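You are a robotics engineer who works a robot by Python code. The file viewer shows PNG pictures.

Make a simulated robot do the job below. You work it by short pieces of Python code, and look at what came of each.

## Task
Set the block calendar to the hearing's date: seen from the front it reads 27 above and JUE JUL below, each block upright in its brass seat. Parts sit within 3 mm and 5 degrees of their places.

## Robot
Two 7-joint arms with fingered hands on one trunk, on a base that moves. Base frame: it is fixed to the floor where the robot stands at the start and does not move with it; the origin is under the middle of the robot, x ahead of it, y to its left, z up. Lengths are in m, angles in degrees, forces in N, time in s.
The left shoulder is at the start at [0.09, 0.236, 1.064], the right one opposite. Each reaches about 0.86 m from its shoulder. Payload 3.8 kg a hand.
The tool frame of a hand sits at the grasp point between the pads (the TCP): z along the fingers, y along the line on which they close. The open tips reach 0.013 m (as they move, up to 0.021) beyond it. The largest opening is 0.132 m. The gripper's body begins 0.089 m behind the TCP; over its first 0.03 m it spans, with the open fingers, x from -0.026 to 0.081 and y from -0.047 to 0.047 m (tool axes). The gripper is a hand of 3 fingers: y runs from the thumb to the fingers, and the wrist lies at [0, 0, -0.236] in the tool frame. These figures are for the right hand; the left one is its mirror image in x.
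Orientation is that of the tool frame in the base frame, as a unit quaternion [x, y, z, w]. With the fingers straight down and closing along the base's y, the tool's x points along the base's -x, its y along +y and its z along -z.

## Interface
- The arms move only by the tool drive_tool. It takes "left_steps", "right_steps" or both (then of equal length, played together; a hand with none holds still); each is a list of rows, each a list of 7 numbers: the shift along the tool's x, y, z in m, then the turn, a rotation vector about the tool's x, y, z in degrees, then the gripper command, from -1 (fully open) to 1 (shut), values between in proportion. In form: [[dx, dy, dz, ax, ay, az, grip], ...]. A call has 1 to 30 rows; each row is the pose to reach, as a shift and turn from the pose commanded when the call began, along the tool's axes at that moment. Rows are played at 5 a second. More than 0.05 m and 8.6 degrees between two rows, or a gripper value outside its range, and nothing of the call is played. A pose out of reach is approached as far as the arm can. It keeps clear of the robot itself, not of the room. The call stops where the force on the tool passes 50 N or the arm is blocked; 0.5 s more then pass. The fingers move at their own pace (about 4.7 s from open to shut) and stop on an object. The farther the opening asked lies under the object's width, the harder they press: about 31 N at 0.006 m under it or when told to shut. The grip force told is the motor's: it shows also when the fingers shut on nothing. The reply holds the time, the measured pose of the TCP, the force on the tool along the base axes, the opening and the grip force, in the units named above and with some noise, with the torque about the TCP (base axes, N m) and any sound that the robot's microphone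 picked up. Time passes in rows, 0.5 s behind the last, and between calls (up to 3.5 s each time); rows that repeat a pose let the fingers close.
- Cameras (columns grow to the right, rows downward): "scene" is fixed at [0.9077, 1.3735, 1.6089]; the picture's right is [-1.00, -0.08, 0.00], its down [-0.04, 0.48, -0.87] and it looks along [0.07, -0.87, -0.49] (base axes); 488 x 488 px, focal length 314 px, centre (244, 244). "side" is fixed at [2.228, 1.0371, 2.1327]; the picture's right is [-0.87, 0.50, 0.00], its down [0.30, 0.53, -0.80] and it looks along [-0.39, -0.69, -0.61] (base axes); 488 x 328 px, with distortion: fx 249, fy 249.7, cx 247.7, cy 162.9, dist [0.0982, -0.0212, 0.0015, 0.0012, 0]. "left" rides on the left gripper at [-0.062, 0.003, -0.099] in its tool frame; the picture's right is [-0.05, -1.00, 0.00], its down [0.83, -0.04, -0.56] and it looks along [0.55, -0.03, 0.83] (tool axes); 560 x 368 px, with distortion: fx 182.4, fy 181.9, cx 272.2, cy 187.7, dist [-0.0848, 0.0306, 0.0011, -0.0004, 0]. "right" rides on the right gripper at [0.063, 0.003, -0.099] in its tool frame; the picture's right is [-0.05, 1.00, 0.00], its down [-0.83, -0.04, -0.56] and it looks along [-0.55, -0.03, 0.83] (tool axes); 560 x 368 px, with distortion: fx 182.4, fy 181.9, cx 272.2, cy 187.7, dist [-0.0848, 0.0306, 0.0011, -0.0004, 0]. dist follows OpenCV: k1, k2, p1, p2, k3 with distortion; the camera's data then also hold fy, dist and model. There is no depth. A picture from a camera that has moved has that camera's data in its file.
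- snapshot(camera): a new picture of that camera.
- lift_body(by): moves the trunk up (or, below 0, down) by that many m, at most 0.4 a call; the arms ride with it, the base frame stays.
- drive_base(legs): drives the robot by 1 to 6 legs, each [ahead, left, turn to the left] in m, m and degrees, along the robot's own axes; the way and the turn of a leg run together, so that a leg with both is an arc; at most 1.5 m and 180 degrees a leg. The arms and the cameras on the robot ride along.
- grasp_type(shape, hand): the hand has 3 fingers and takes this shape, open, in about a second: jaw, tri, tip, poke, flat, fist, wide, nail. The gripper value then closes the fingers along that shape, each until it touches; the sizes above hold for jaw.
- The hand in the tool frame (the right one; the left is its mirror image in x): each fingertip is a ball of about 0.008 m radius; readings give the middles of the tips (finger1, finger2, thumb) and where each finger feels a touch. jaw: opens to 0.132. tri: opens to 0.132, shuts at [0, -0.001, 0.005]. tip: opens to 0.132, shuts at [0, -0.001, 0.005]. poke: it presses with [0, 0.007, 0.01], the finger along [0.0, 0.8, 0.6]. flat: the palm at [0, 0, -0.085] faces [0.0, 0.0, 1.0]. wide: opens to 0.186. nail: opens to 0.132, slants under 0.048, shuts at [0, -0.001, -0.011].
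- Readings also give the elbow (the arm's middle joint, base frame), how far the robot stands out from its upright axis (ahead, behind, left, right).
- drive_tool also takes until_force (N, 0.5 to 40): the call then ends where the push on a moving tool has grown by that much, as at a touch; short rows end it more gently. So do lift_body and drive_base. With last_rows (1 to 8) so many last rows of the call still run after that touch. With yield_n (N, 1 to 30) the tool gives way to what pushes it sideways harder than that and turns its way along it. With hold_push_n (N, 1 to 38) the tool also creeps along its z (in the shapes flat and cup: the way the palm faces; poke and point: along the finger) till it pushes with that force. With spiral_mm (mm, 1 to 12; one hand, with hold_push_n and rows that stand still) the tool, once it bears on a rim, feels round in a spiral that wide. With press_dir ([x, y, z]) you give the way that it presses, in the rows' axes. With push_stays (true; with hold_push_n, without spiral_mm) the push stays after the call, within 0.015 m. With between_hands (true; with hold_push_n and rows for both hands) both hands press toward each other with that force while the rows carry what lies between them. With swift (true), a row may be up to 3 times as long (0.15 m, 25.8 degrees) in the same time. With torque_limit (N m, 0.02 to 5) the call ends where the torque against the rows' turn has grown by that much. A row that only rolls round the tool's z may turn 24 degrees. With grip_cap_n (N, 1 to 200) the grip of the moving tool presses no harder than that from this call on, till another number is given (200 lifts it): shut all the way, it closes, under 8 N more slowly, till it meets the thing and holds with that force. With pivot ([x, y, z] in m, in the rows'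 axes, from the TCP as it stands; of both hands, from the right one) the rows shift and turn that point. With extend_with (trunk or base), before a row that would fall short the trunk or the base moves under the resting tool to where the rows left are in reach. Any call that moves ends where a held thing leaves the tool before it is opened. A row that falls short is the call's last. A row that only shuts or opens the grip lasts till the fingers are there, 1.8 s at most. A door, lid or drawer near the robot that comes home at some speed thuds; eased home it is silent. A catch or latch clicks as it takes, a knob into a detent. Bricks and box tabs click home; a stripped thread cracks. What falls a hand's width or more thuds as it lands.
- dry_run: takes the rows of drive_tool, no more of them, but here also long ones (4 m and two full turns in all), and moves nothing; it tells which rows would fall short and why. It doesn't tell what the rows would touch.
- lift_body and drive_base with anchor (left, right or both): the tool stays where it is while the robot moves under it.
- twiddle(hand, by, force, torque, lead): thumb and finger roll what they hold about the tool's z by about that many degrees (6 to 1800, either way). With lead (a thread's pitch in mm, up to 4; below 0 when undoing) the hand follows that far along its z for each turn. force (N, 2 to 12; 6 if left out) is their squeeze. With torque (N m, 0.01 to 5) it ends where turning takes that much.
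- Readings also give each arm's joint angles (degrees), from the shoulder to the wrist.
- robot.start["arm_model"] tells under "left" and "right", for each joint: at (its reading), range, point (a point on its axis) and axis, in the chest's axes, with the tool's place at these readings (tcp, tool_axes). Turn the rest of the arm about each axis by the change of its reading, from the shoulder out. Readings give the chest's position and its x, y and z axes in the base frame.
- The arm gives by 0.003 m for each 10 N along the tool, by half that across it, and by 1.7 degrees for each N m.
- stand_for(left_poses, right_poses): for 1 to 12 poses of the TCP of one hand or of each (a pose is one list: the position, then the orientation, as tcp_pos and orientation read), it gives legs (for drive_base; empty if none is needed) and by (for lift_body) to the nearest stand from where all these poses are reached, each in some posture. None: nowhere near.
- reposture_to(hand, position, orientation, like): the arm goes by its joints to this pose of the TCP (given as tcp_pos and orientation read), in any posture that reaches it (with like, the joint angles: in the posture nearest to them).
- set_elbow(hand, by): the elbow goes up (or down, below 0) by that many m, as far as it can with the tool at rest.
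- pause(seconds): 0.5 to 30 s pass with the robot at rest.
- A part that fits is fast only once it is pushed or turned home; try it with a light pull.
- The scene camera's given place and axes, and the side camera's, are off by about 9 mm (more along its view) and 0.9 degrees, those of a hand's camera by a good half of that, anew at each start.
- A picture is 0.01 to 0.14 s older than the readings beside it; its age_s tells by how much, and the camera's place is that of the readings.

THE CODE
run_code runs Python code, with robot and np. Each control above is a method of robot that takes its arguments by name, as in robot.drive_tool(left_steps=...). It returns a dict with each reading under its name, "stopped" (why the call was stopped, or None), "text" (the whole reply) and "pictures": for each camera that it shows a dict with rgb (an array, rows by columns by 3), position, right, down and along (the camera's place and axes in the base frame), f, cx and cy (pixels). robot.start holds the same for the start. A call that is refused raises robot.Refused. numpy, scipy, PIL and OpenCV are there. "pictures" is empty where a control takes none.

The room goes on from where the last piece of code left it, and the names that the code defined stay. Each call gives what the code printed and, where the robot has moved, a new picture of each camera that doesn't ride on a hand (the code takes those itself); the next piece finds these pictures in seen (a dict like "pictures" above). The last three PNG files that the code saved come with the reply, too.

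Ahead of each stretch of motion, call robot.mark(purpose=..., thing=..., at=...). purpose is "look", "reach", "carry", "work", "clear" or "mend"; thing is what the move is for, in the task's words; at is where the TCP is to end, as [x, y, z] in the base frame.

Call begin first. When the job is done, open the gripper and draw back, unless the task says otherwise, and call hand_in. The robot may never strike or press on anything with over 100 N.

Request:
begin()

```text
The code runs in /workdir/runs/start0.
clock: 0.0
left_tcp_pos: [0.4307, 0.4182, 1.0523]
left_orientation: [0.0, 1.0, 0.0, 0.0]
left_wrist_force: [0.1, -0.2, -0.8]
left_torque: [0.04, 0.02, 0.01]
left_grip_width: 0.1321
left_grip_force: 0.1
left_shape: jaw
left_fingertips: [[-0.0116, 0.0744, 0.0051], [0.0126, 0.0743, 0.0049], [0.0006, -0.0755, 0.0038]]
left_joint angles: [102.3, 101.6, -42.9, 99.5, -70.2, 115.2, -58.7]
left_elbow: [0.186, 0.5337, 1.151]
right_tcp_pos: [0.3718, -0.0, 1.101]
right_orientation: [0.0, 1.0, 0.0, 0.0]
right_wrist_force: [0.2, 0.1, -0.9]
right_torque: [-0.03, 0.0, -0.03]
right_grip_width: 0.1319
right_grip_force: 0.1
right_shape: jaw
right_fingertips: [[0.0122, 0.0736, 0.0053], [-0.0115, 0.0735, 0.004], [0.0004, -0.0741, 0.0043]]
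right_joint angles: [134.7, 40.1, -50.7, 98.5, 116.8, -115.2, 9.1]
right_elbow: [0.3856, -0.2643, 1.1977]
trunk travel left (down, up): [-0.362, 0.119]
robot x, y, heading: [-0.0012, 0.0008, 0.1]
stands out: [0.518, 0.28, 0.598, 0.329]
chest position: [0.045, -0.0003, 1.0614]
chest axes: [[0.883, 0.0, -0.4694], [0.0, 1.0, 0.0], [0.4694, 0.0, 0.883]]
at 0 s; pictures: scene, side
```

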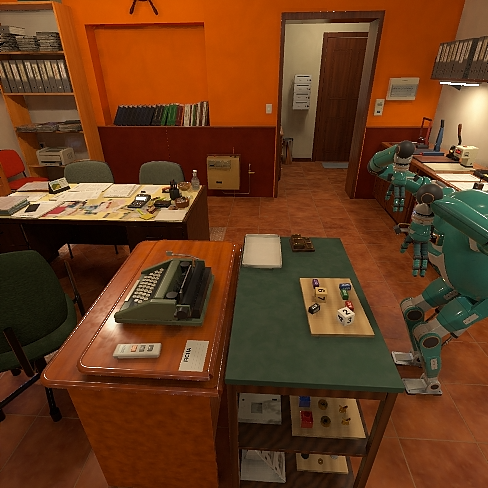

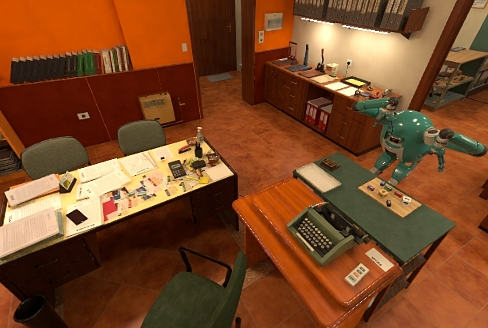

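```python
from PIL import Image
import cv2, json
print(robot.start.keys())
print(robot.start['arm_model'])
P={}
for c in ['scene','side','left','right']:
    r=robot.snapshot(camera=c)
    p=r['pictures'][c]; P[c]=p
    print(c,{k:v for k,v in p.items() if k!='rgb'})
def save(p,name,box=None,s=1):
    im=Image.fromarray(np.array(p['rgb'] if isinstance(p,dict) else p,dtype=np.uint8))
    if box: im=im.crop(box)
    im=im.resize((int(im.width*s),int(im.height*s)),Image.BICUBIC)
    im.save(name)
save(P['scene'],'a.png',(225,215,405,395),6)
save(P['left'],'b.png',None,2)
save(P['right'],'c.png',None,2)
```

```text
dict_keys(['stopped', 'text', 'clock', 'left_tcp_pos', 'left_orientation', 'left_wrist_force', 'left_torque', 'left_grip_width', 'left_grip_force', 'left_shape', 'left_fingertips', 'left_joint angles', 'left_elbow', 'right_tcp_pos', 'right_orientation', 'right_wrist_force', 'right_torque', 'right_grip_width', 'right_grip_force', 'right_shape', 'right_fingertips', 'right_joint angles', 'right_elbow', 'trunk travel left (down, up)', 'robot x, y, heading', 'stands out', 'chest position', 'chest axes', 'pictures', 'arm_model'])
{'left': {'at': [102.29, 101.6, -42.92, 99.53, -70.17, 115.16, -58.74], 'range': [[-66.0, 170.0], [-23.0, 147.0], [-147.0, 147.0], [2.0, 144.0], [-164.0, 164.0], [-115.0, 115.0], [-172.0, 172.0]], 'point': [[0.02, 0.1739, 0.0], [0.0399, 0.2356, 0.0236], [0.0491, 0.327, 0.054], [0.0856, 0.5308, 0.1486], [0.1369, 0.5121, 0.232], [0.2348, 0.4171, 0.3815], [0.2606, 0.4171, 0.333]], 'axis': [[0.0, -0.9553, -0.2955], [-0.2129, -0.2887, 0.9334], [-0.0952, -0.9447, -0.3139], [0.8571, 0.0826, -0.5085], [-0.4836, 0.4694, -0.7388], [0.4579, 0.855, 0.2436], [-0.4696, 0.0, 0.8829]], 'slides': [False, False, False, False, False, False, False], 'tcp': [0.3458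, 0.4171, 0.1728], 'tool_axes': [[-0.8829, -0.0004, -0.4696], [-0.0003, 1.0, -0.0002], [0.4696, 0.0, -0.8829]]}, 'right': {'at': [134.66, 40.08, -50.67, 98.52, 116.79, -115.17, 9.15], 'range': [[-66.0, 170.0], [-23.0, 147.0], [-147.0, 147.0], [2.0, 144.0], [-164.0, 164.0], [-115.0, 115.0], [-172.0, 172.0]], 'point': [[0.02, -0.1739, 0.0], [0.0345, -0.2326, 0.0332], [0.0979, -0.2501, 0.1041], [0.2389, -0.2648, 0.2822], [0.226, -0.1812, 0.3349], [0.16, -0.0004, 0.3974], [0.1858, -0.0003, 0.3488]], 'axis': [[0.0, -0.9553, 0.2955], [0.7029, -0.2102, -0.6795], [0.6552, -0.1802, 0.7336], [-0.7191, -0.4465, 0.5326], [-0.326, 0.8935, 0.3088], [0.8719, 0.158, 0.4634], [0.4693, 0.0006, -0.8831]], 'slides': [False, False, False, False, False, False, False], 'tcp': [0.2709, -0.0002, 0.1887], 'tool_axes': [[-0.8831, 0.001, -0.4693], [0.0006, 1.0, 0.001], [0.4693, 0.0006, -0.8831]]}}
scene {'position': array([0.9077, 1.3735, 1.6089]), 'right': array([-0.9966, -0.0829,  0.    ]), 'down': array([-0.0403,  0.485 , -0.8736]), 'along': array([ 0.0724, -0.8706, -0.4866]), 'f': 314.0, 'cx': 244.0, 'cy': 244.0, 'age_s': 0.041}
side {'position': array([2.228 , 1.0371, 2.1327]), 'right': array([-0.8688,  0.4953,  0.    ]), 'down': array([ 0.2998,  0.5258, -0.796 ]), 'along': array([-0.3942, -0.6915, -0.6053]), 'f': 249.0, 'cx': 247.7, 'cy': 162.9, 'fy': 249.7, 'dist': array([ 0.0982, -0.0212,  0.0015,  0.0012,  0.    ]), 'model': 'radial', 'age_s': 0.069}
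left {'position': array([0.4935, 0.4209, 1.1505]), 'right': array([ 5.270e-02, -9.986e-01,  3.000e-04]), 'down': array([-0.83  , -0.0436,  0.5561]), 'along': array([-0.5552, -0.0295, -0.8312]), 'f': 182.4, 'cx': 272.2, 'cy': 187.7, 'fy': 181.9, 'dist': array([-0.0848,  0.0306,  0.0011, -0.0004,  0.    ]), 'model': 'radial', 'age_s': 0.036}
right {'position': array([0.3092, 0.0034, 1.1992]), 'right': array([5.210e-02, 9.986e-01, 4.000e-04]), 'down': array([ 0.8308, -0.0436,  0.5549]), 'along': array([ 0.5541, -0.0285, -0.8319]), 'f': 182.4, 'cx': 272.2, 'cy': 187.7, 'fy': 181.9, 'dist': array([-0.0848,  0.0306,  0.0011, -0.0004,  0.    ]), 'model': 'radial', 'age_s': 0.027}
at 0 s; pictures: a.png, b.png, c.png
```

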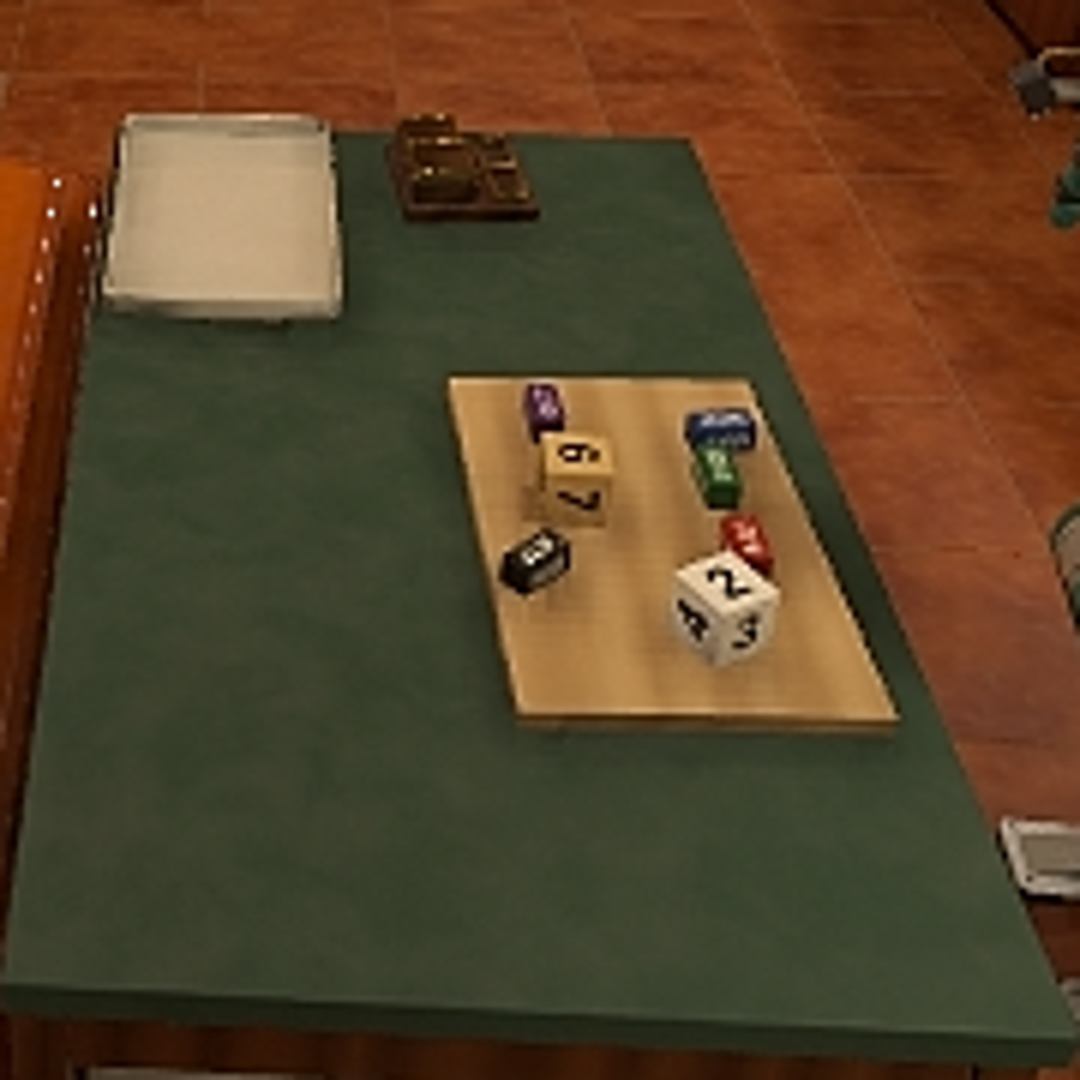

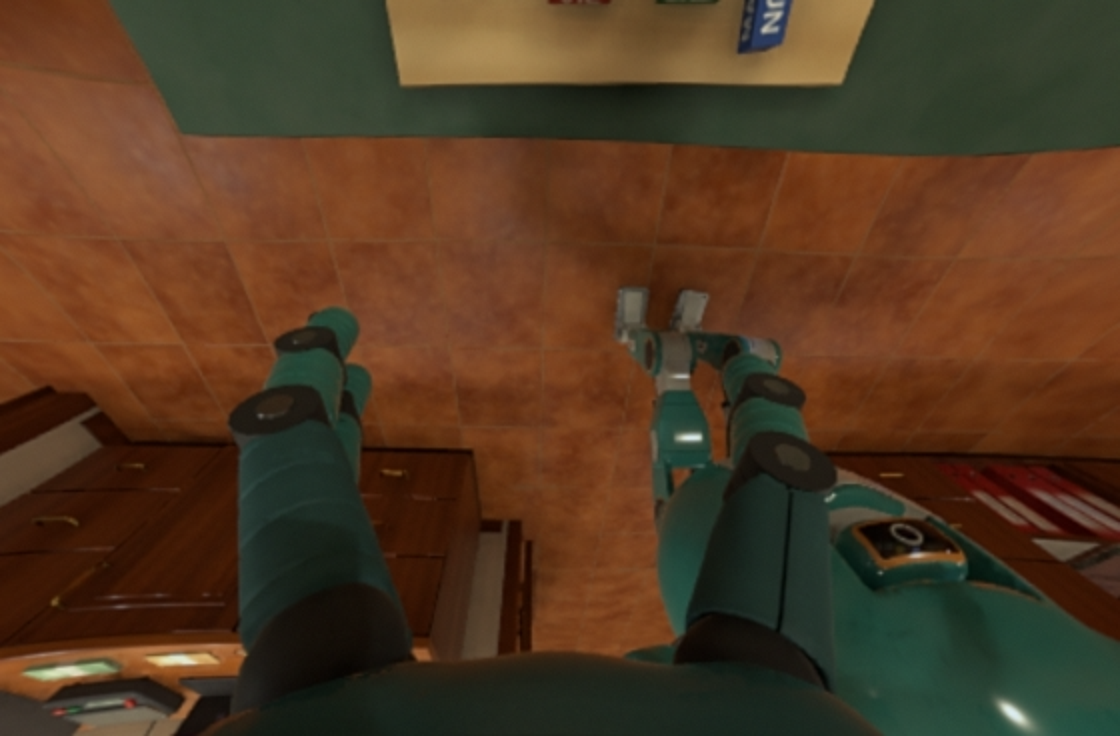

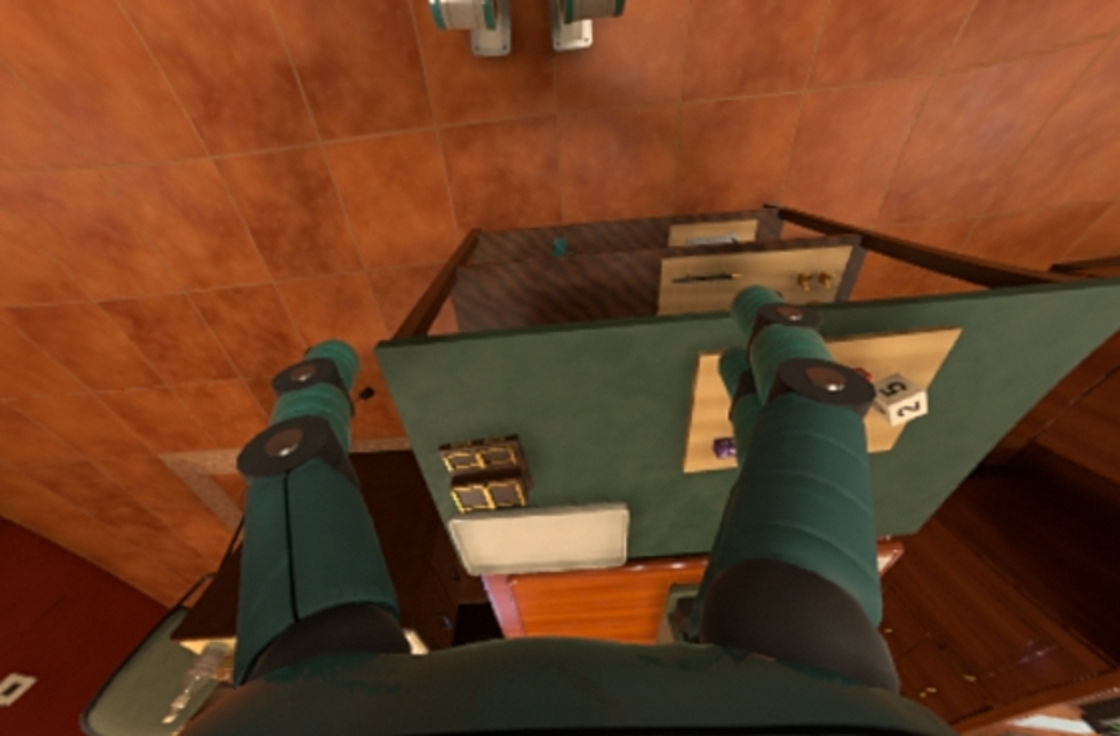

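```python
from scipy.spatial.transform import Rotation as Rot
def snap(c,n=1):
    ims=[]
    for i in range(n):
        r=robot.snapshot(camera=c); p=r['pictures'][c]; ims.append(np.array(p['rgb'],float))
    p=dict(p); p['rgb']=np.clip(np.mean(ims,0),0,255); return p
def Kd(p):
    K=np.array([[p['f'],0,p['cx']],[0,p.get('fy',p['f']),p['cy']],[0,0,1.]]); d=np.array(p.get('dist',np.zeros(5)),float); return K,d
def Rc(p): return np.array([p['right'],p['down'],p['along']],float)
def ray(p,uv):
    K,d=Kd(p)
    x=cv2.undistortPointsIter(np.array([[uv]],float),K,d,None,None,(3,100,1e-9))[0,0]
    v=Rc(p).T@np.array([x[0],x[1],1]); return v/np.linalg.norm(v)
def proj(p,X):
    K,d=Kd(p); X=np.atleast_2d(X)
    Xc=(X-np.array(p['position']))@Rc(p).T
    return cv2.projectPoints(Xc.astype(float),np.zeros(3),np.zeros(3),K,d)[0][:,0]
def onz(p,uv,z):
    v=ray(p,uv); o=np.array(p['position']); return o+v*(z-o[2])/v[2]
def tri(obs):
    A=np.zeros((3,3));b=np.zeros(3)
    for p,uv in obs:
        v=ray(p,uv);M=np.eye(3)-np.outer(v,v);A+=M;b+=M@np.array(p['position'])
    X=np.linalg.solve(A,b)
    return X,[np.round(proj(p,X)[0]-uv,1) for p,uv in obs]
S0={c:snap(c,12) for c in ['scene','side','left','right']}
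print(robot.snapshot(camera='scene')['text'])
save(S0['scene'],'a.png',(295,270,375,340),13)
save(S0['side'],'b.png',(355,170,425,222),15)
save(S0['right'],'c.png',(205,205,285,275),13)
```

```text
taken
at 0 s; pictures: a.png, b.png, c.png
```

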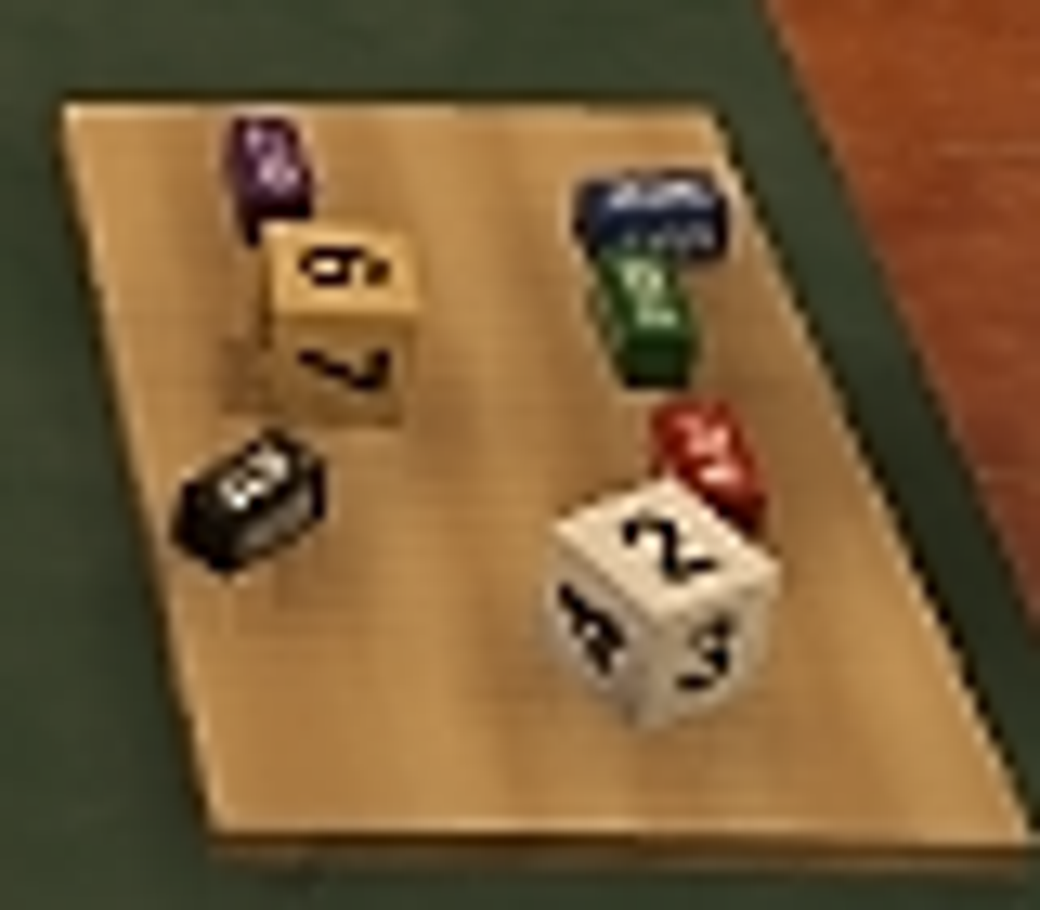

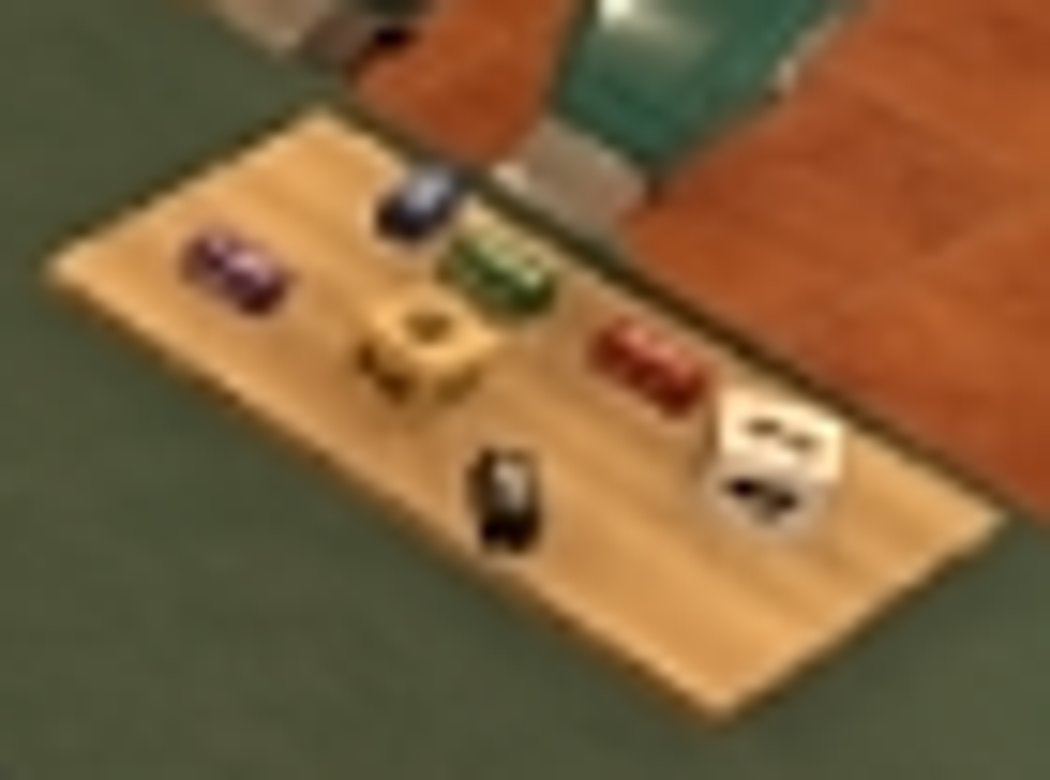

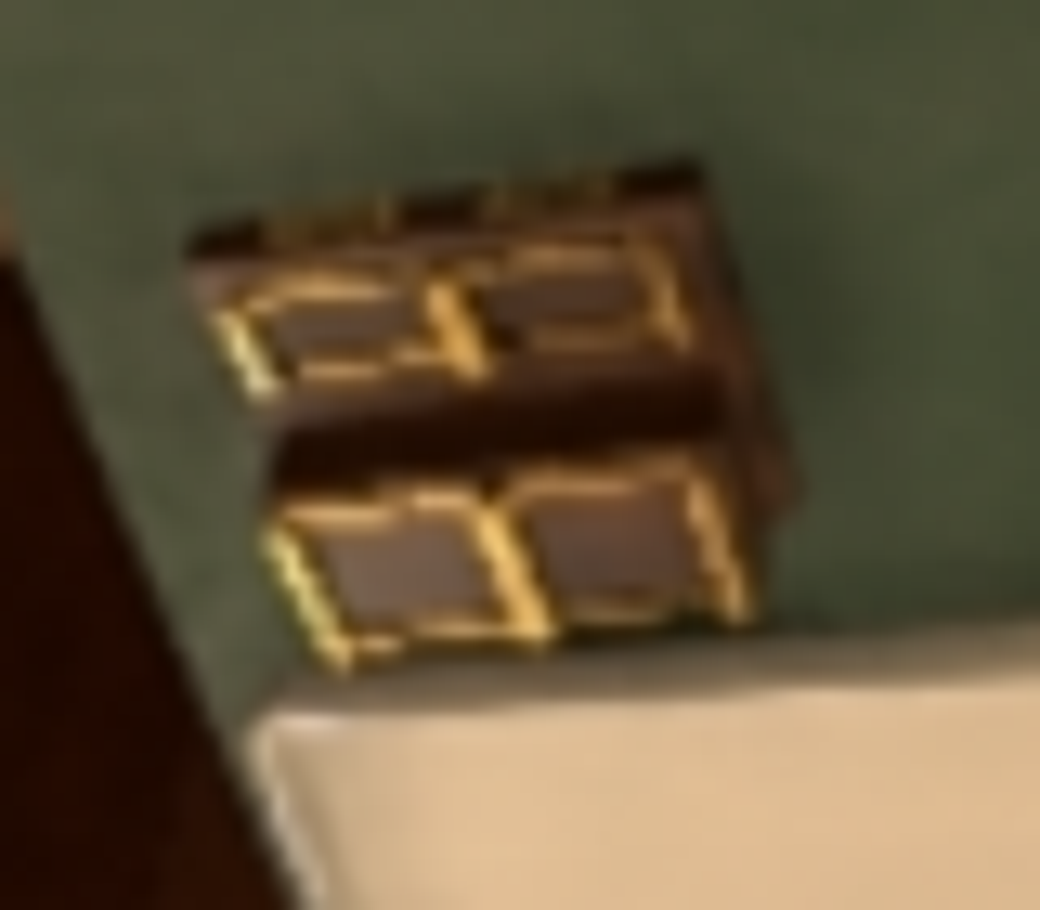

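```python
sc,sd,L0,R0=S0['scene'],S0['side'],S0['left'],S0['right']
def cz(u,v,box,s): return (box[0]+u/s-0.5,box[1]+v/s-0.5)
A=lambda u,v: cz(u,v,(295,270),13)
B=lambda u,v: cz(u,v,(355,170),15)
H=lambda u,v: cz(u,v,(0,0),2)
print('near-right',tri([(sc,A(712,108)),(sd,B(320,108)),(L0,H(843,84)),(R0,H(699,355))]))
print('near-left',tri([(sc,A(1040,835)),(sd,B(1008,517)),(L0,H(400,85)),(R0,H(961,329))]))
print('far-right',tri([(sc,A(60,102)),(sd,B(42,265)),(R0,H(683,472))]))
print('far-left',tri([(sc,A(215,828)),(sd,B(720,715)),(R0,H(891,450))]))
print('white top',tri([(sc,A(668,545)),(sd,B(780,435)),(R0,H(906,408))]))
print('yellow top',tri([(sc,A(342,268)),(sd,B(432,328))]))
print('table near right',tri([(sc,cz(692,140,(225,215),6)),(R0,H(376,347))]))
print('table near left',tri([(sc,(406,388)),(L0,H(181,133))]))
print('cal near-left corner',tri([(sc,cz(540,207,(225,215),6)),(R0,cz(705,195,(205,205),13))]))
save(sc,'a.png',(283,228,323,258),24)
save(R0,'b.png',(330,150,490,250),7)
save(L0,'c.png',(250,0,420,50),6)
```

```text
near-right (array([0.54639363, 0.1876155 , 0.79872349]), [array([-2.5, -0.8]), array([1. , 0.1]), array([0.6, 1.4]), array([-0.1, -2.2])])
near-left (array([0.52675735, 0.53150703, 0.79873696]), [array([-2.2,  0.1]), array([ 0.7, -0.1]), array([3.1, 0.6]), array([ 2.7, -1.2])])
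far-right (array([0.76698954, 0.20054872, 0.79755613]), [array([-2.1, -0.8]), array([ 1.1, -0.2]), array([-0.8, -2. ])])
far-left (array([0.74574354, 0.54306523, 0.79650872]), [array([-1.7, -0.2]), array([ 0.8, -0.4]), array([-0.6, -1.2])])
white top (array([0.61779765, 0.46700247, 0.84032748]), [array([-1.8, -0.5]), array([ 0.6, -0.2]), array([ 0.1, -1.7])])
yellow top (array([0.68424266, 0.33826748, 0.83062682]), [array([-0.2,  0.3]), array([ 0. , -0.2])])
table near right (array([ 0.510823  , -0.21638079,  0.79433324]), [array([-1.3, -1.6]), array([ 2.3, -4. ])])
table near left (array([0.48506412, 0.73453523, 0.78869956]), [array([-1. , -0.2]), array([0. , 1.7])])
cal near-left corner (array([ 0.66830827, -0.05008247,  0.80866093]), [array([-1. , -1.4]), array([ 1.4, -2.8])])
at 0 s; pictures: a.png, b.png, c.png
```

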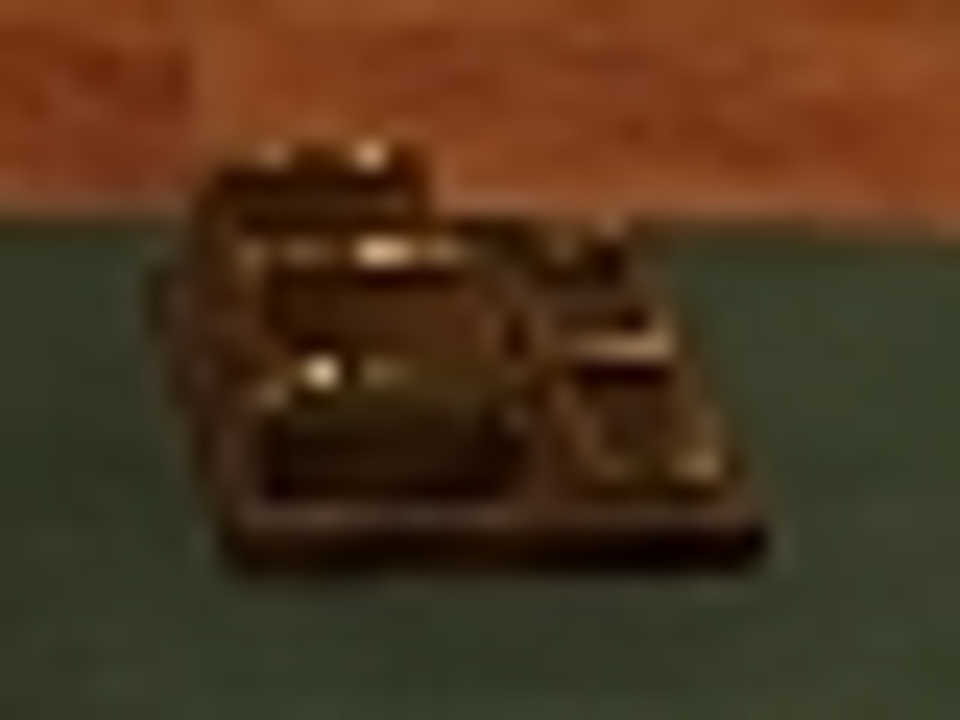

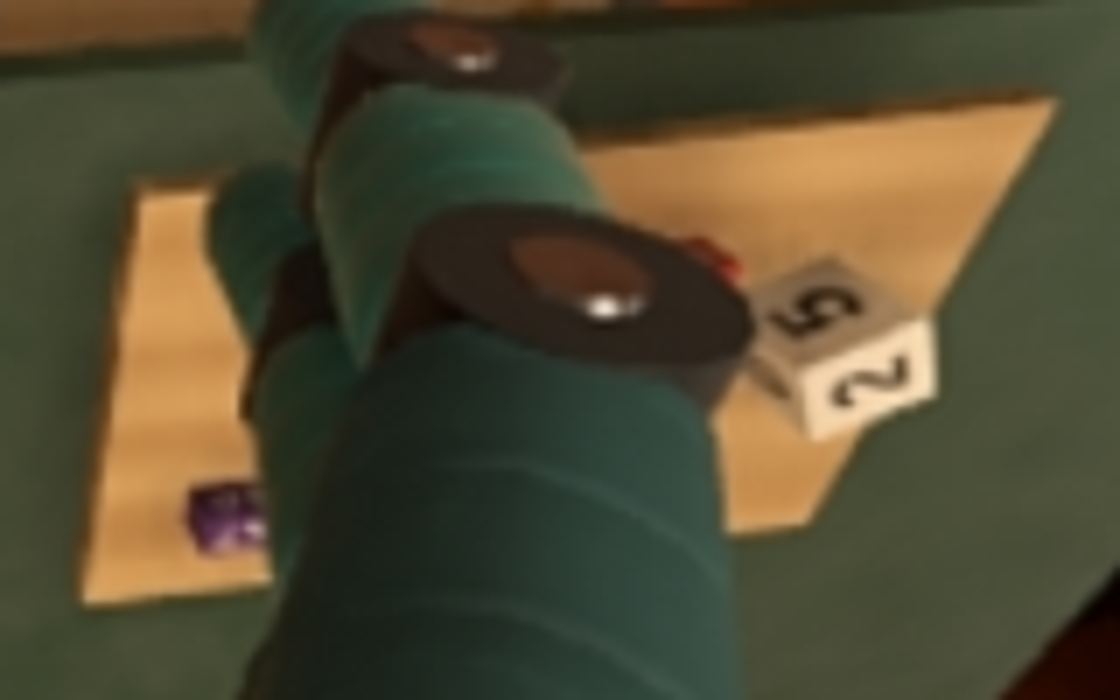

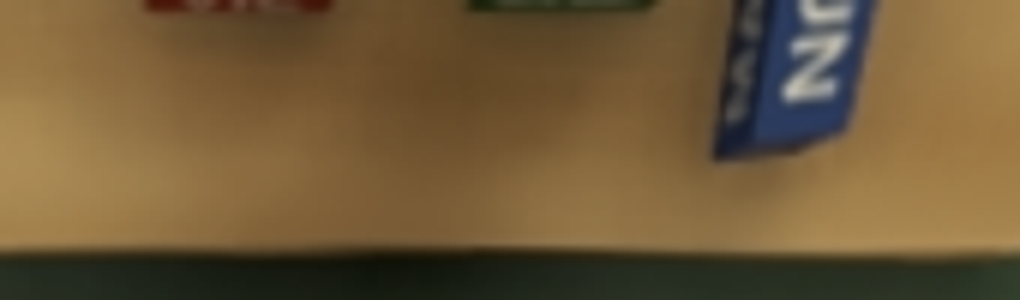

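```python
np.set_printoptions(precision=4,suppress=True,linewidth=160)
from scipy.optimize import least_squares
AM=robot.start['arm_model']
def fk_chest(h,q):
    m=AM[h]; R=np.eye(3); t=np.zeros(3); pts=[]; axs=[]
    for i in range(7):
        a=np.array(m['axis'][i]);a=a/np.linalg.norm(a); p=np.array(m['point'][i])
        pts.append(R@p+t); axs.append(R@a)
        Ri=cv2.Rodrigues(a*np.radians(q[i]-m['at'][i]))[0]
        t=R@(p-Ri@p)+t; R=R@Ri
    return R@np.array(m['tcp'])+t, R@np.array(m['tool_axes']).T, np.array(pts), np.array(axs)
def chest(r): return np.array(r['chest position']),np.array(r['chest axes']).T
def fk(h,q,ch):
    p,R,pts,axs=fk_chest(h,q); return ch[0]+ch[1]@p, ch[1]@R, ch[0]+pts@ch[1].T, axs@ch[1].T
ch0=chest(robot.start)
print(fk('left',AM['left']['at'],ch0)[:3])
print('feet',onz(R0,H(490,56),0.02),onz(R0,H(572,50),0.02),onz(L0,H(632,289),0.02),onz(L0,H(695,291),0.02))
for n,uv,z in [('purple',A(270,160),.82),('blue',A(655,192),.82),('green',A(648,295),.82),('red',A(712,450),.82),('black',A(252,478),.82),('yellow',A(342,268),.84),('white',A(668,545),.84)]:
    print(n,onz(sc,(uv[0]-2,uv[1]-.5),z))
for uv in [(553,522),(668,478),(782,568),(668,615)]:
    u=A(*uv);print('w',onz(sc,(u[0]-2,u[1]-.5),.84))
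for uv in [(262,222),(408,222),(422,314),(270,314)]:
    u=A(*uv);print('y',onz(sc,(u[0]-2,u[1]-.5),.84))
C=lambda u,v: cz(u,v,(205,205),13)
for uv,z in [((345,325),.805),((565,298),.805),((405,575),.83),((610,550),.83)]:
    u=C(*uv);print('seat',onz(R0,(u[0]+.5,u[1]-2),z))
save(sc,'a.png',(340,130,488,410),4)
save(sd,'b.png',(340,80,488,230),6)
```

```text
(array([0.4315, 0.4168, 1.0517]), array([[-1.    , -0.0004,  0.0002],
       [-0.0004,  1.    ,  0.    ],
       [-0.0002, -0.    , -1.    ]]), array([[0.0627, 0.1736, 1.052 ],
       [0.0913, 0.2353, 1.0635],
       [0.1137, 0.3267, 1.086 ],
       [0.1903, 0.5305, 1.1524],
       [0.2748, 0.5118, 1.202 ],
       [0.4314, 0.4168, 1.288 ],
       [0.4314, 0.4168, 1.2331]]))
feet [ 0.1099 -0.1257  0.02  ] [0.1091 0.0817 0.02  ] [0.0945 0.1185 0.02  ] [ 0.1015 -0.0909  0.02  ]
purple [0.7043 0.2627 0.82  ]
blue [0.582  0.2702 0.82  ]
green [0.5945 0.3252 0.82  ]
red [0.5897 0.3992 0.82  ]
black [0.7268 0.4233 0.82  ]
yellow [0.6935 0.3459 0.84  ]
white [0.6183 0.4665 0.84  ]
w [0.6488 0.4594 0.84  ]
w [0.6128 0.4375 0.84  ]
w [0.5886 0.4736 0.84  ]
w [0.6238 0.4956 0.84  ]
y [0.7155 0.3243 0.84  ]
y [0.6701 0.3205 0.84  ]
y [0.6723 0.3669 0.84  ]
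y [0.718  0.3707 0.84  ]
seat [ 0.7121 -0.1423  0.805 ]
seat [ 0.7055 -0.0891  0.805 ]
seat [ 0.7728 -0.1342  0.83  ]
seat [ 0.7655 -0.0833  0.83  ]
at 0 s; pictures: a.png, b.png
```

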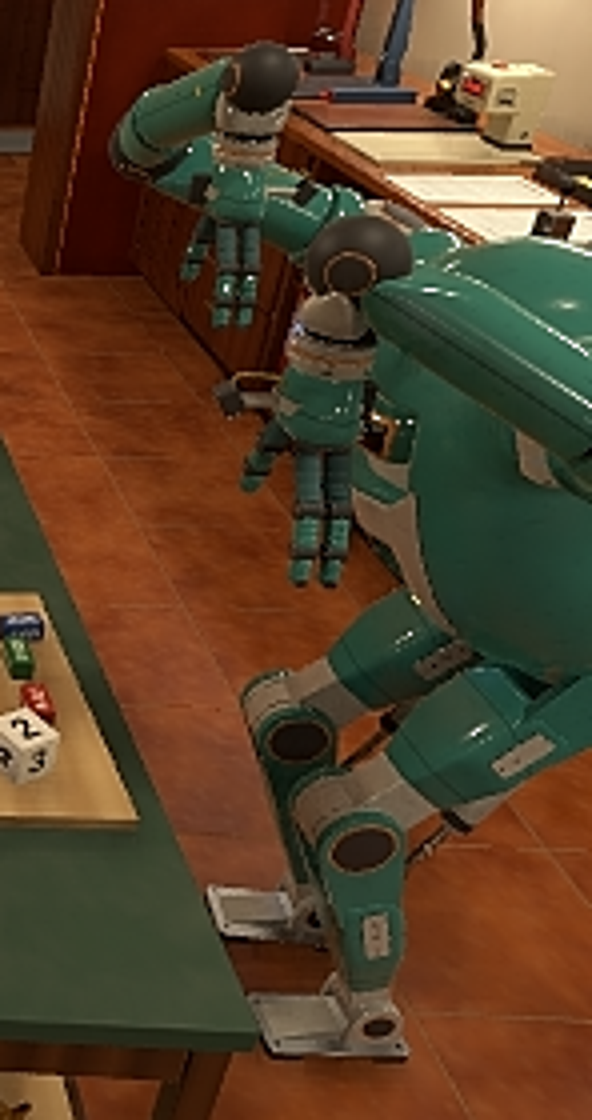

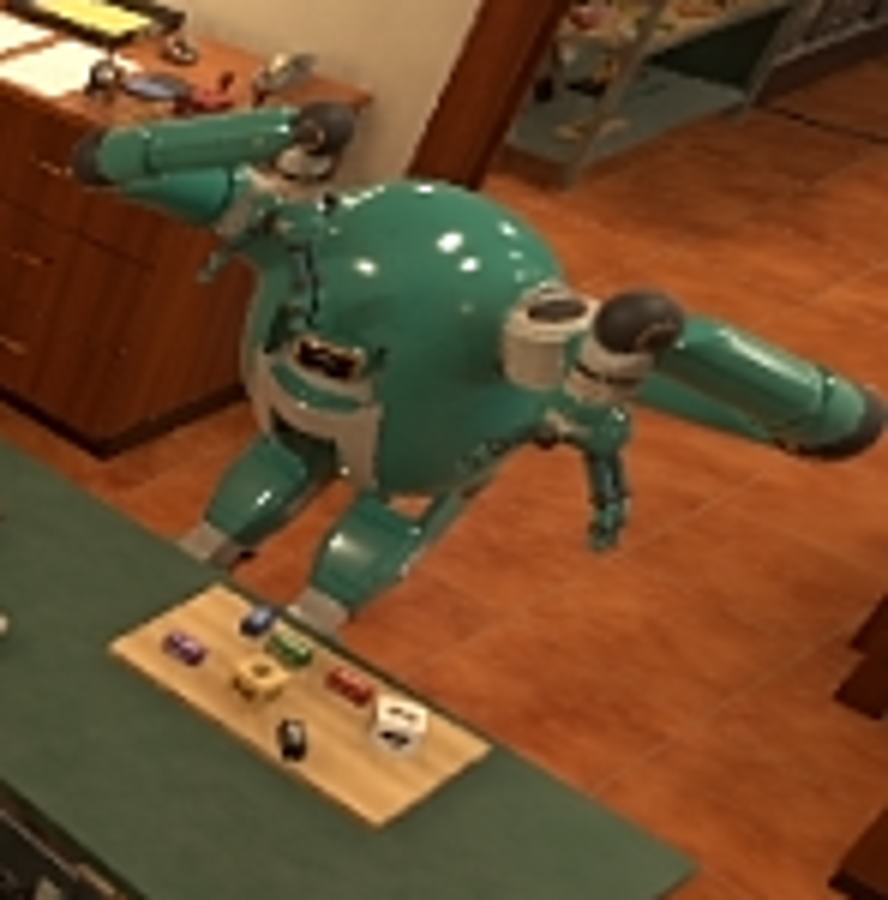

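```python
def ony(p,uv,y):
    v=ray(p,uv); o=np.array(p['position']); return o+v*(y-o[1])/v[1]
D=lambda u,v: cz(u,v,(340,130),4); E=lambda u,v: cz(u,v,(340,80),6)
print('chest',ony(sc,D(350,480),0),ony(sc,D(390,560),0),'knee',ony(sc,D(290,830),.1),ony(sc,D(243,710),-.1))
print('table leg',onz(R0,H(475,232),0),onz(R0,H(770,208),0))
def Rtool(z,y):
    z=np.array(z,float);z/=np.linalg.norm(z);y=np.array(y,float);y-=z*(y@z);y/=np.linalg.norm(y);return np.array([np.cross(y,z),y,z]).T
def pose(p,R): return list(map(float,p))+list(map(float,Rot.from_matrix(R).as_quat()))
s=np.sin;c=np.cos;rad=np.radians
up=np.array([.64,-.77,0])
ps=[pose([.618,.467,.82],Rtool(-up*.5+[0,0,-.866],[.77,.64,0])),
    pose([.765,-.083,.85],Rtool([.866,0,-.5],[0,1,0])),
    pose([.693,.346,.82],Rtool([.8,0,-.6],[0,1,0])),
    pose([.773,-.134,.85],Rtool([0,-.6,-.8],[-1,0,0])),
    pose([.712,-.142,.82],Rtool([0,0,-1],[1,0,0])),
    pose([.582,.27,.81],Rtool([0,0,-1],[0,1,0]))]
print(robot.stand_for(left_poses=ps))
```

```text
chest [0.1396 0.     0.8517] [0.0616 0.     0.7408] knee [0.1271 0.1    0.3783] [ 0.1269 -0.1     0.4116]
table leg [ 0.5458 -0.2314 -0.    ] [0.5106 0.6962 0.    ]
{'stopped': None, 'text': 'legs: [[0.225, -0.075, 0.0]]\nby: 0.0', 'legs': [[0.225, -0.075, 0.0]], 'by': 0.0, 'pictures': {}}
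at 0 s; pictures: scene, side
```

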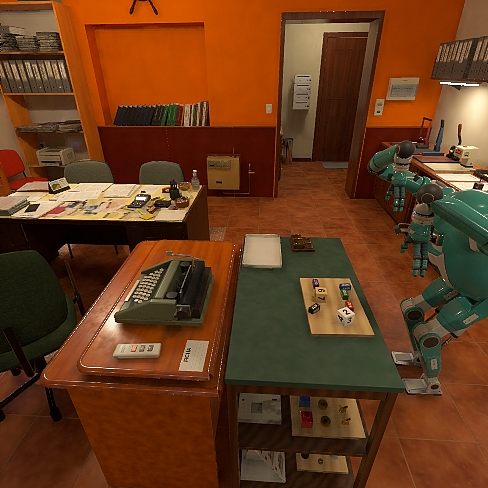

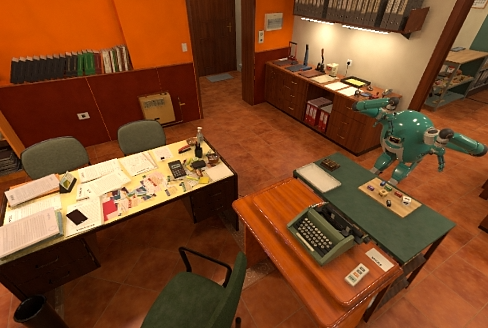

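```python
RNG=np.array(AM['left']['range'])
def ik(h,p,R,q0,ch,it=60,center=0.3):
    q=np.array(q0,float); mid=RNG.mean(1); half=(RNG[:,1]-RNG[:,0])/2
    for k in range(it):
        pp,RR,pts,axs=fk(h,q,ch)
        e=np.r_[p-pp,0.3*cv2.Rodrigues(R@RR.T)[0].ravel()]
        J=np.vstack([np.cross(axs,pp-pts).T,0.3*axs.T])
        Ji=J.T@np.linalg.inv(J@J.T+1e-4*np.eye(6))
        dq=np.degrees(Ji@e)
        if k<it-8:
            g=-(np.exp(-(RNG[:,1]-q)/12)-np.exp(-(q-RNG[:,0])/12))*30*center
            dq+=(np.eye(7)-np.linalg.pinv(J)@J)@g
        m=np.abs(dq).max()
        if m>15:dq*=15/m
        q=np.clip(q+dq,RNG[:,0],RNG[:,1])
    pp,RR,pts,axs=fk(h,q,ch)
    err=np.linalg.norm(np.r_[p-pp,0.3*cv2.Rodrigues(R@RR.T)[0].ravel()])
    return q,err,np.minimum(q-RNG[:,0],RNG[:,1]-q).min(),pts[3]
def ikbest(h,p,R,ch,seeds=None):
    best=None
    seeds=seeds or [[100,70,-45,80,a,b,cc] for a,b in [(-70,80),(110,-80)] for cc in (-110,0,110)]
    out=[]
    for q0 in seeds:
        q,e,m,el=ik(h,np.array(p),R,q0,ch,40)
        if e<1e-3: out.append((m,q,el))
    out.sort(key=lambda t:-t[0]); return out
T={'white pick':([.618,.467,.82],Rtool(-up*.5+[0,0,-.866],[.77,.64,0])),
 'white place':([.765,-.083,.85],Rtool([.866,0,-.5],[0,1,0])),
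 'yel pick':([.693,.346,.82],Rtool([.8,0,-.6],[0,1,0])),
 'yel place':([.773,-.134,.85],Rtool([0,-.6,-.8],[-1,0,0])),
 'bar place vert':([.712,-.142,.82],Rtool([0,0,-1],[-1,0,0])),
 'bar place lean':([.712,-.142,.82],Rtool([0,-1,-1],[-1,0,0])),
 'bar place ends':([.706,-.09,.82],Rtool([1,0,-1],[0,1,0])),
 'blue a':([.582,.27,.81],Rtool([1,0,-1],[0,1,0])),
 'blue b':([.582,.27,.81],Rtool([-.6,0,-.8],[0,1,0])),
 'blue c':([.582,.27,.81],Rtool([0,1,-1],[-1,0,0])),
 'blue d':([.582,.27,.81],Rtool([0,-1,-1],[-1,0,0]))}
for b in [(0.22,-0.07),(0.25,-0.03),(0.25,0.03)]:
    ch=(ch0[0]+[b[0],b[1],0],ch0[1]); print(b)
    for n,(p,R) in T.items():
        o=ikbest('left',p,R,ch,[[100,70,-45,80,-70,80,cc] for cc in (-100,0,100)])
        print('  ',n,(round(o[0][0]),o[0][1].round(),o[0][2].round(2)) if o else None)
```

```text
(0.22, -0.07)
   white pick (15, array([  88.,   99.,  -73.,  101.,  -95.,  100., -115.]), array([0.42, 0.47, 1.11]))
   white place (19, array([ 132.,   31., -111.,  119., -145.,   89.,   42.]), array([0.63, 0.15, 1.14]))
   yel pick None
   yel place (56, array([104.,  46., -68.,  88., -78.,  58.,  60.]), array([0.62, 0.26, 1.04]))
   bar place vert (30, array([118.,  28., -80.,  83., -87.,  85.,  81.]), array([0.64, 0.15, 1.08]))
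   bar place lean (41, array([ 87.,  46., -56., 103., -91.,  55.,  67.]), array([0.59, 0.3 , 0.96]))
   bar place ends (21, array([ 126.,   32., -101.,  123., -133.,   89.,   36.]), array([0.63, 0.16, 1.12]))
   blue a None
   blue b (15, array([100.,  85., -84., 104., -63., 100., -51.]), array([0.49, 0.43, 1.09]))
   blue c (9, array([ 128.,   67., -119.,  135.,  -99.,  100.,   93.]), array([0.57, 0.35, 1.15]))
   blue d (31, array([ 57., 116., -64., 112., -21.,  54., -22.]), array([0.35, 0.47, 1.16]))
(0.25, -0.03)
   white pick (15, array([  86.,  101.,  -71.,  113.,  -93.,  100., -106.]), array([0.44, 0.51, 1.12]))
   white place (24, array([ 135.,   22., -110.,  117., -138.,   91.,   47.]), array([0.65, 0.14, 1.15]))
   yel pick None
   yel place (52, array([102.,  40., -64.,  92., -86.,  61.,  69.]), array([0.65, 0.28, 1.02]))
   bar place vert (30, array([120.,  22., -80.,  82., -87.,  85.,  86.]), array([0.66, 0.15, 1.08]))
   bar place lean (38, array([ 90.,  42., -60., 106., -98.,  53.,  77.]), array([0.63, 0.31, 0.96]))
   bar place ends (24, array([ 130.,   23., -102.,  120., -128.,   90.,   42.]), array([0.66, 0.15, 1.13]))
   blue a None
   blue b (18, array([ 97.,  85., -80., 113., -63.,  97., -41.]), array([0.52, 0.47, 1.09]))
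   blue c (6, array([ 131.,   58., -120.,  138.,  -92.,   97.,  104.]), array([0.62, 0.34, 1.16]))
   blue d (21, array([ 42., 120., -51., 123., -16.,  45., -24.]), array([0.38, 0.5 , 1.18]))
(0.25, 0.03)
   white pick (13, array([ 97.,  96., -79., 118., -90., 102., -95.]), array([0.47, 0.56, 1.11]))
   white place (25, array([ 136.,   13., -108.,  106., -134.,   90.,   44.]), array([0.64, 0.15, 1.14]))
   yel pick None
   yel place (55, array([108.,  32., -70.,  83., -85.,  57.,  71.]), array([0.66, 0.29, 1.03]))
   bar place vert (29, array([123.,  11., -80.,  67., -86.,  86.,  83.]), array([0.64, 0.15, 1.08]))
   bar place lean (45, array([  95.,   33.,  -64.,   99., -101.,   52.,   80.]), array([0.65, 0.32, 0.96]))
   bar place ends (27, array([ 132.,   14., -100.,  108., -124.,   88.,   40.]), array([0.64, 0.15, 1.13]))
   blue a None
   blue b (21, array([100.,  77., -81., 114., -61.,  94., -32.]), array([0.56, 0.51, 1.08]))
   blue c (11, array([ 133.,   45., -117.,  133.,  -83.,   95.,  108.]), array([0.65, 0.33, 1.16]))
   blue d (14, array([ 34., 116., -37., 130., -27.,  36.,  -8.]), array([0.39, 0.57, 1.16]))
at 0 s; pictures: none, as the robot has not moved
```

```python
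SEEDS=[[a,b,c_,110,d,e,f] for a,b,c_ in [(100,70,-60),(30,110,-40),(0,70,0),(90,120,-90)] for d,e in [(-70,60),(70,-60),(-140,60)] for f in (0,)]
T2={'yel pick45':([.693,.346,.82],Rtool([1,0,-1],[0,1,0])),
 'blue a30':([.582,.27,.81],Rtool([.5,0,-.866],[0,1,0])),
 'green a45':([.594,.325,.81],Rtool([1,0,-1],[0,1,0])),
 'free a45':([.66,.1,.81],Rtool([1,0,-1],[0,1,0]))}
for b in [(0.2,-0.07),(0.23,-0.05)]:
    ch=(ch0[0]+[b[0],b[1],0],ch0[1]); print(b)
    for n,(p,R) in list(T2.items())+[(k,T[k]) for k in ['white pick','bar place vert']]:
        o=ikbest('left',p,R,ch,SEEDS)
        print('  ',n)
        for oo in o[:3]: print('      ',round(oo[0]),oo[1].round(),oo[2].round(2))
```

```text
(0.2, -0.07)
   yel pick45
       16 [ -12.   92.   23.  128. -135.   43.  -32.] [0.28 0.5  1.07]
       16 [  -7.   88.   21.  128. -134.   47.  -37.] [0.27 0.5  1.04]
       14 [ 11.  61.  23. 130.  47. -70. 118.] [0.26 0.46 0.9 ]
   blue a30
   green a45
   free a45
   white pick
       18 [ 103.   96.  -90.   97.  -94.   97. -116.] [0.42 0.46 1.12]
       18 [102.  96. -89.  97.  86. -97.  64.] [0.42 0.46 1.12]
       17 [  99.   96.  -85.   97.  -94.   98. -116.] [0.42 0.46 1.12]
   bar place vert
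       33 [122.  27. -85.  78. -83.  82.  76.] [0.61 0.14 1.1 ]
       31 [ 120.   27.  -82.   78.   95.  -84. -103.] [0.61 0.14 1.09]
       31 [120.  27. -82.  78. -85.  84.  77.] [0.61 0.14 1.08]
(0.23, -0.05)
   yel pick45
       9 [ -16.   89.   27.  135. -140.   48.  -29.] [0.29 0.52 1.06]
       8 [ -12.   85.   25.  136. -138.   51.  -33.] [0.28 0.52 1.04]
       7 [  7.  58.  24. 137.  45. -73. 121.] [0.27 0.47 0.89]
   blue a30
   green a45
   free a45
   white pick
       17 [ 101.  100.  -88.  106.  -93.   98. -111.] [0.43 0.48 1.13]
       17 [100. 100. -87. 106.  87. -98.  69.] [0.43 0.48 1.12]
       16 [  96.  100.  -83.  106.  -93.   99. -111.] [0.43 0.48 1.12]
   bar place vert
       34 [123.  25. -85.  82. -83.  81.  82.] [0.64 0.15 1.1 ]
       32 [121.  25. -83.  82.  95. -83. -98.] [0.64 0.15 1.09]
       31 [120.  25. -82.  82. -86.  84.  82.] [0.64 0.15 1.08]
at 0 s; pictures: none, as the robot has not moved
```

```python
robot.mark(purpose="reach",thing="calendar blocks",at=[0.63,0.36,1.05])
r=robot.drive_base(legs=[[0.2,-0.06,0]]); print(r['text']); last=r
L1=snap('left',8); R1=snap('right',8); L1['r']=r; R1['r']=r
save(L1,'a.png',None,2); save(L1,'b.png',(180,0,380,130),6); save(R1,'c.png',None,2)
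```

```text
clock: 1.5
left_tcp_pos: [0.6454, 0.3541, 1.0504]
left_orientation: [0.001, 1.0, 0.002, -0.001]
left_wrist_force: [0.7, -0.2, 0.6]
left_torque: [0.02, 0.04, 0.01]
left_grip_width: 0.1321
left_grip_force: 0.1
left_shape: jaw
left_fingertips: [[-0.0116, 0.0744, 0.0051], [0.0126, 0.0743, 0.0049], [0.0006, -0.0755, 0.0038]]
left_joint angles: [102.3, 101.5, -42.9, 99.5, -70.2, 115.3, -58.7]
left_elbow: [0.4044, 0.464, 1.1508]
right_tcp_pos: [0.586, -0.0645, 1.1008]
right_orientation: [0.002, 1.0, 0.001, -0.003]
right_wrist_force: [-0.4, -0.2, -0.2]
right_torque: [0.0, 0.07, 0.03]
right_grip_width: 0.1319
right_grip_force: 0.0
right_shape: jaw
right_fingertips: [[0.0122, 0.0736, 0.0053], [-0.0115, 0.0735, 0.004], [0.0004, -0.0741, 0.0043]]
right_joint angles: [134.6, 40.1, -50.7, 98.5, 116.8, -115.2, 9.1]
right_elbow: [0.5942, -0.3291, 1.1972]
trunk travel left (down, up): [-0.362, 0.119]
robot x, y, heading: [0.2106, -0.0589, -0.0]
stands out: [0.521, 0.28, 0.597, 0.33]
chest position: [0.2582, -0.0623, 1.0615]
chest axes: [[0.8815, -0.0019, -0.4722], [0.0026, 1.0, 0.0007], [0.4722, -0.0018, 0.8815]]
at 2 s; pictures: scene, side, a.png, b.png, c.png
```

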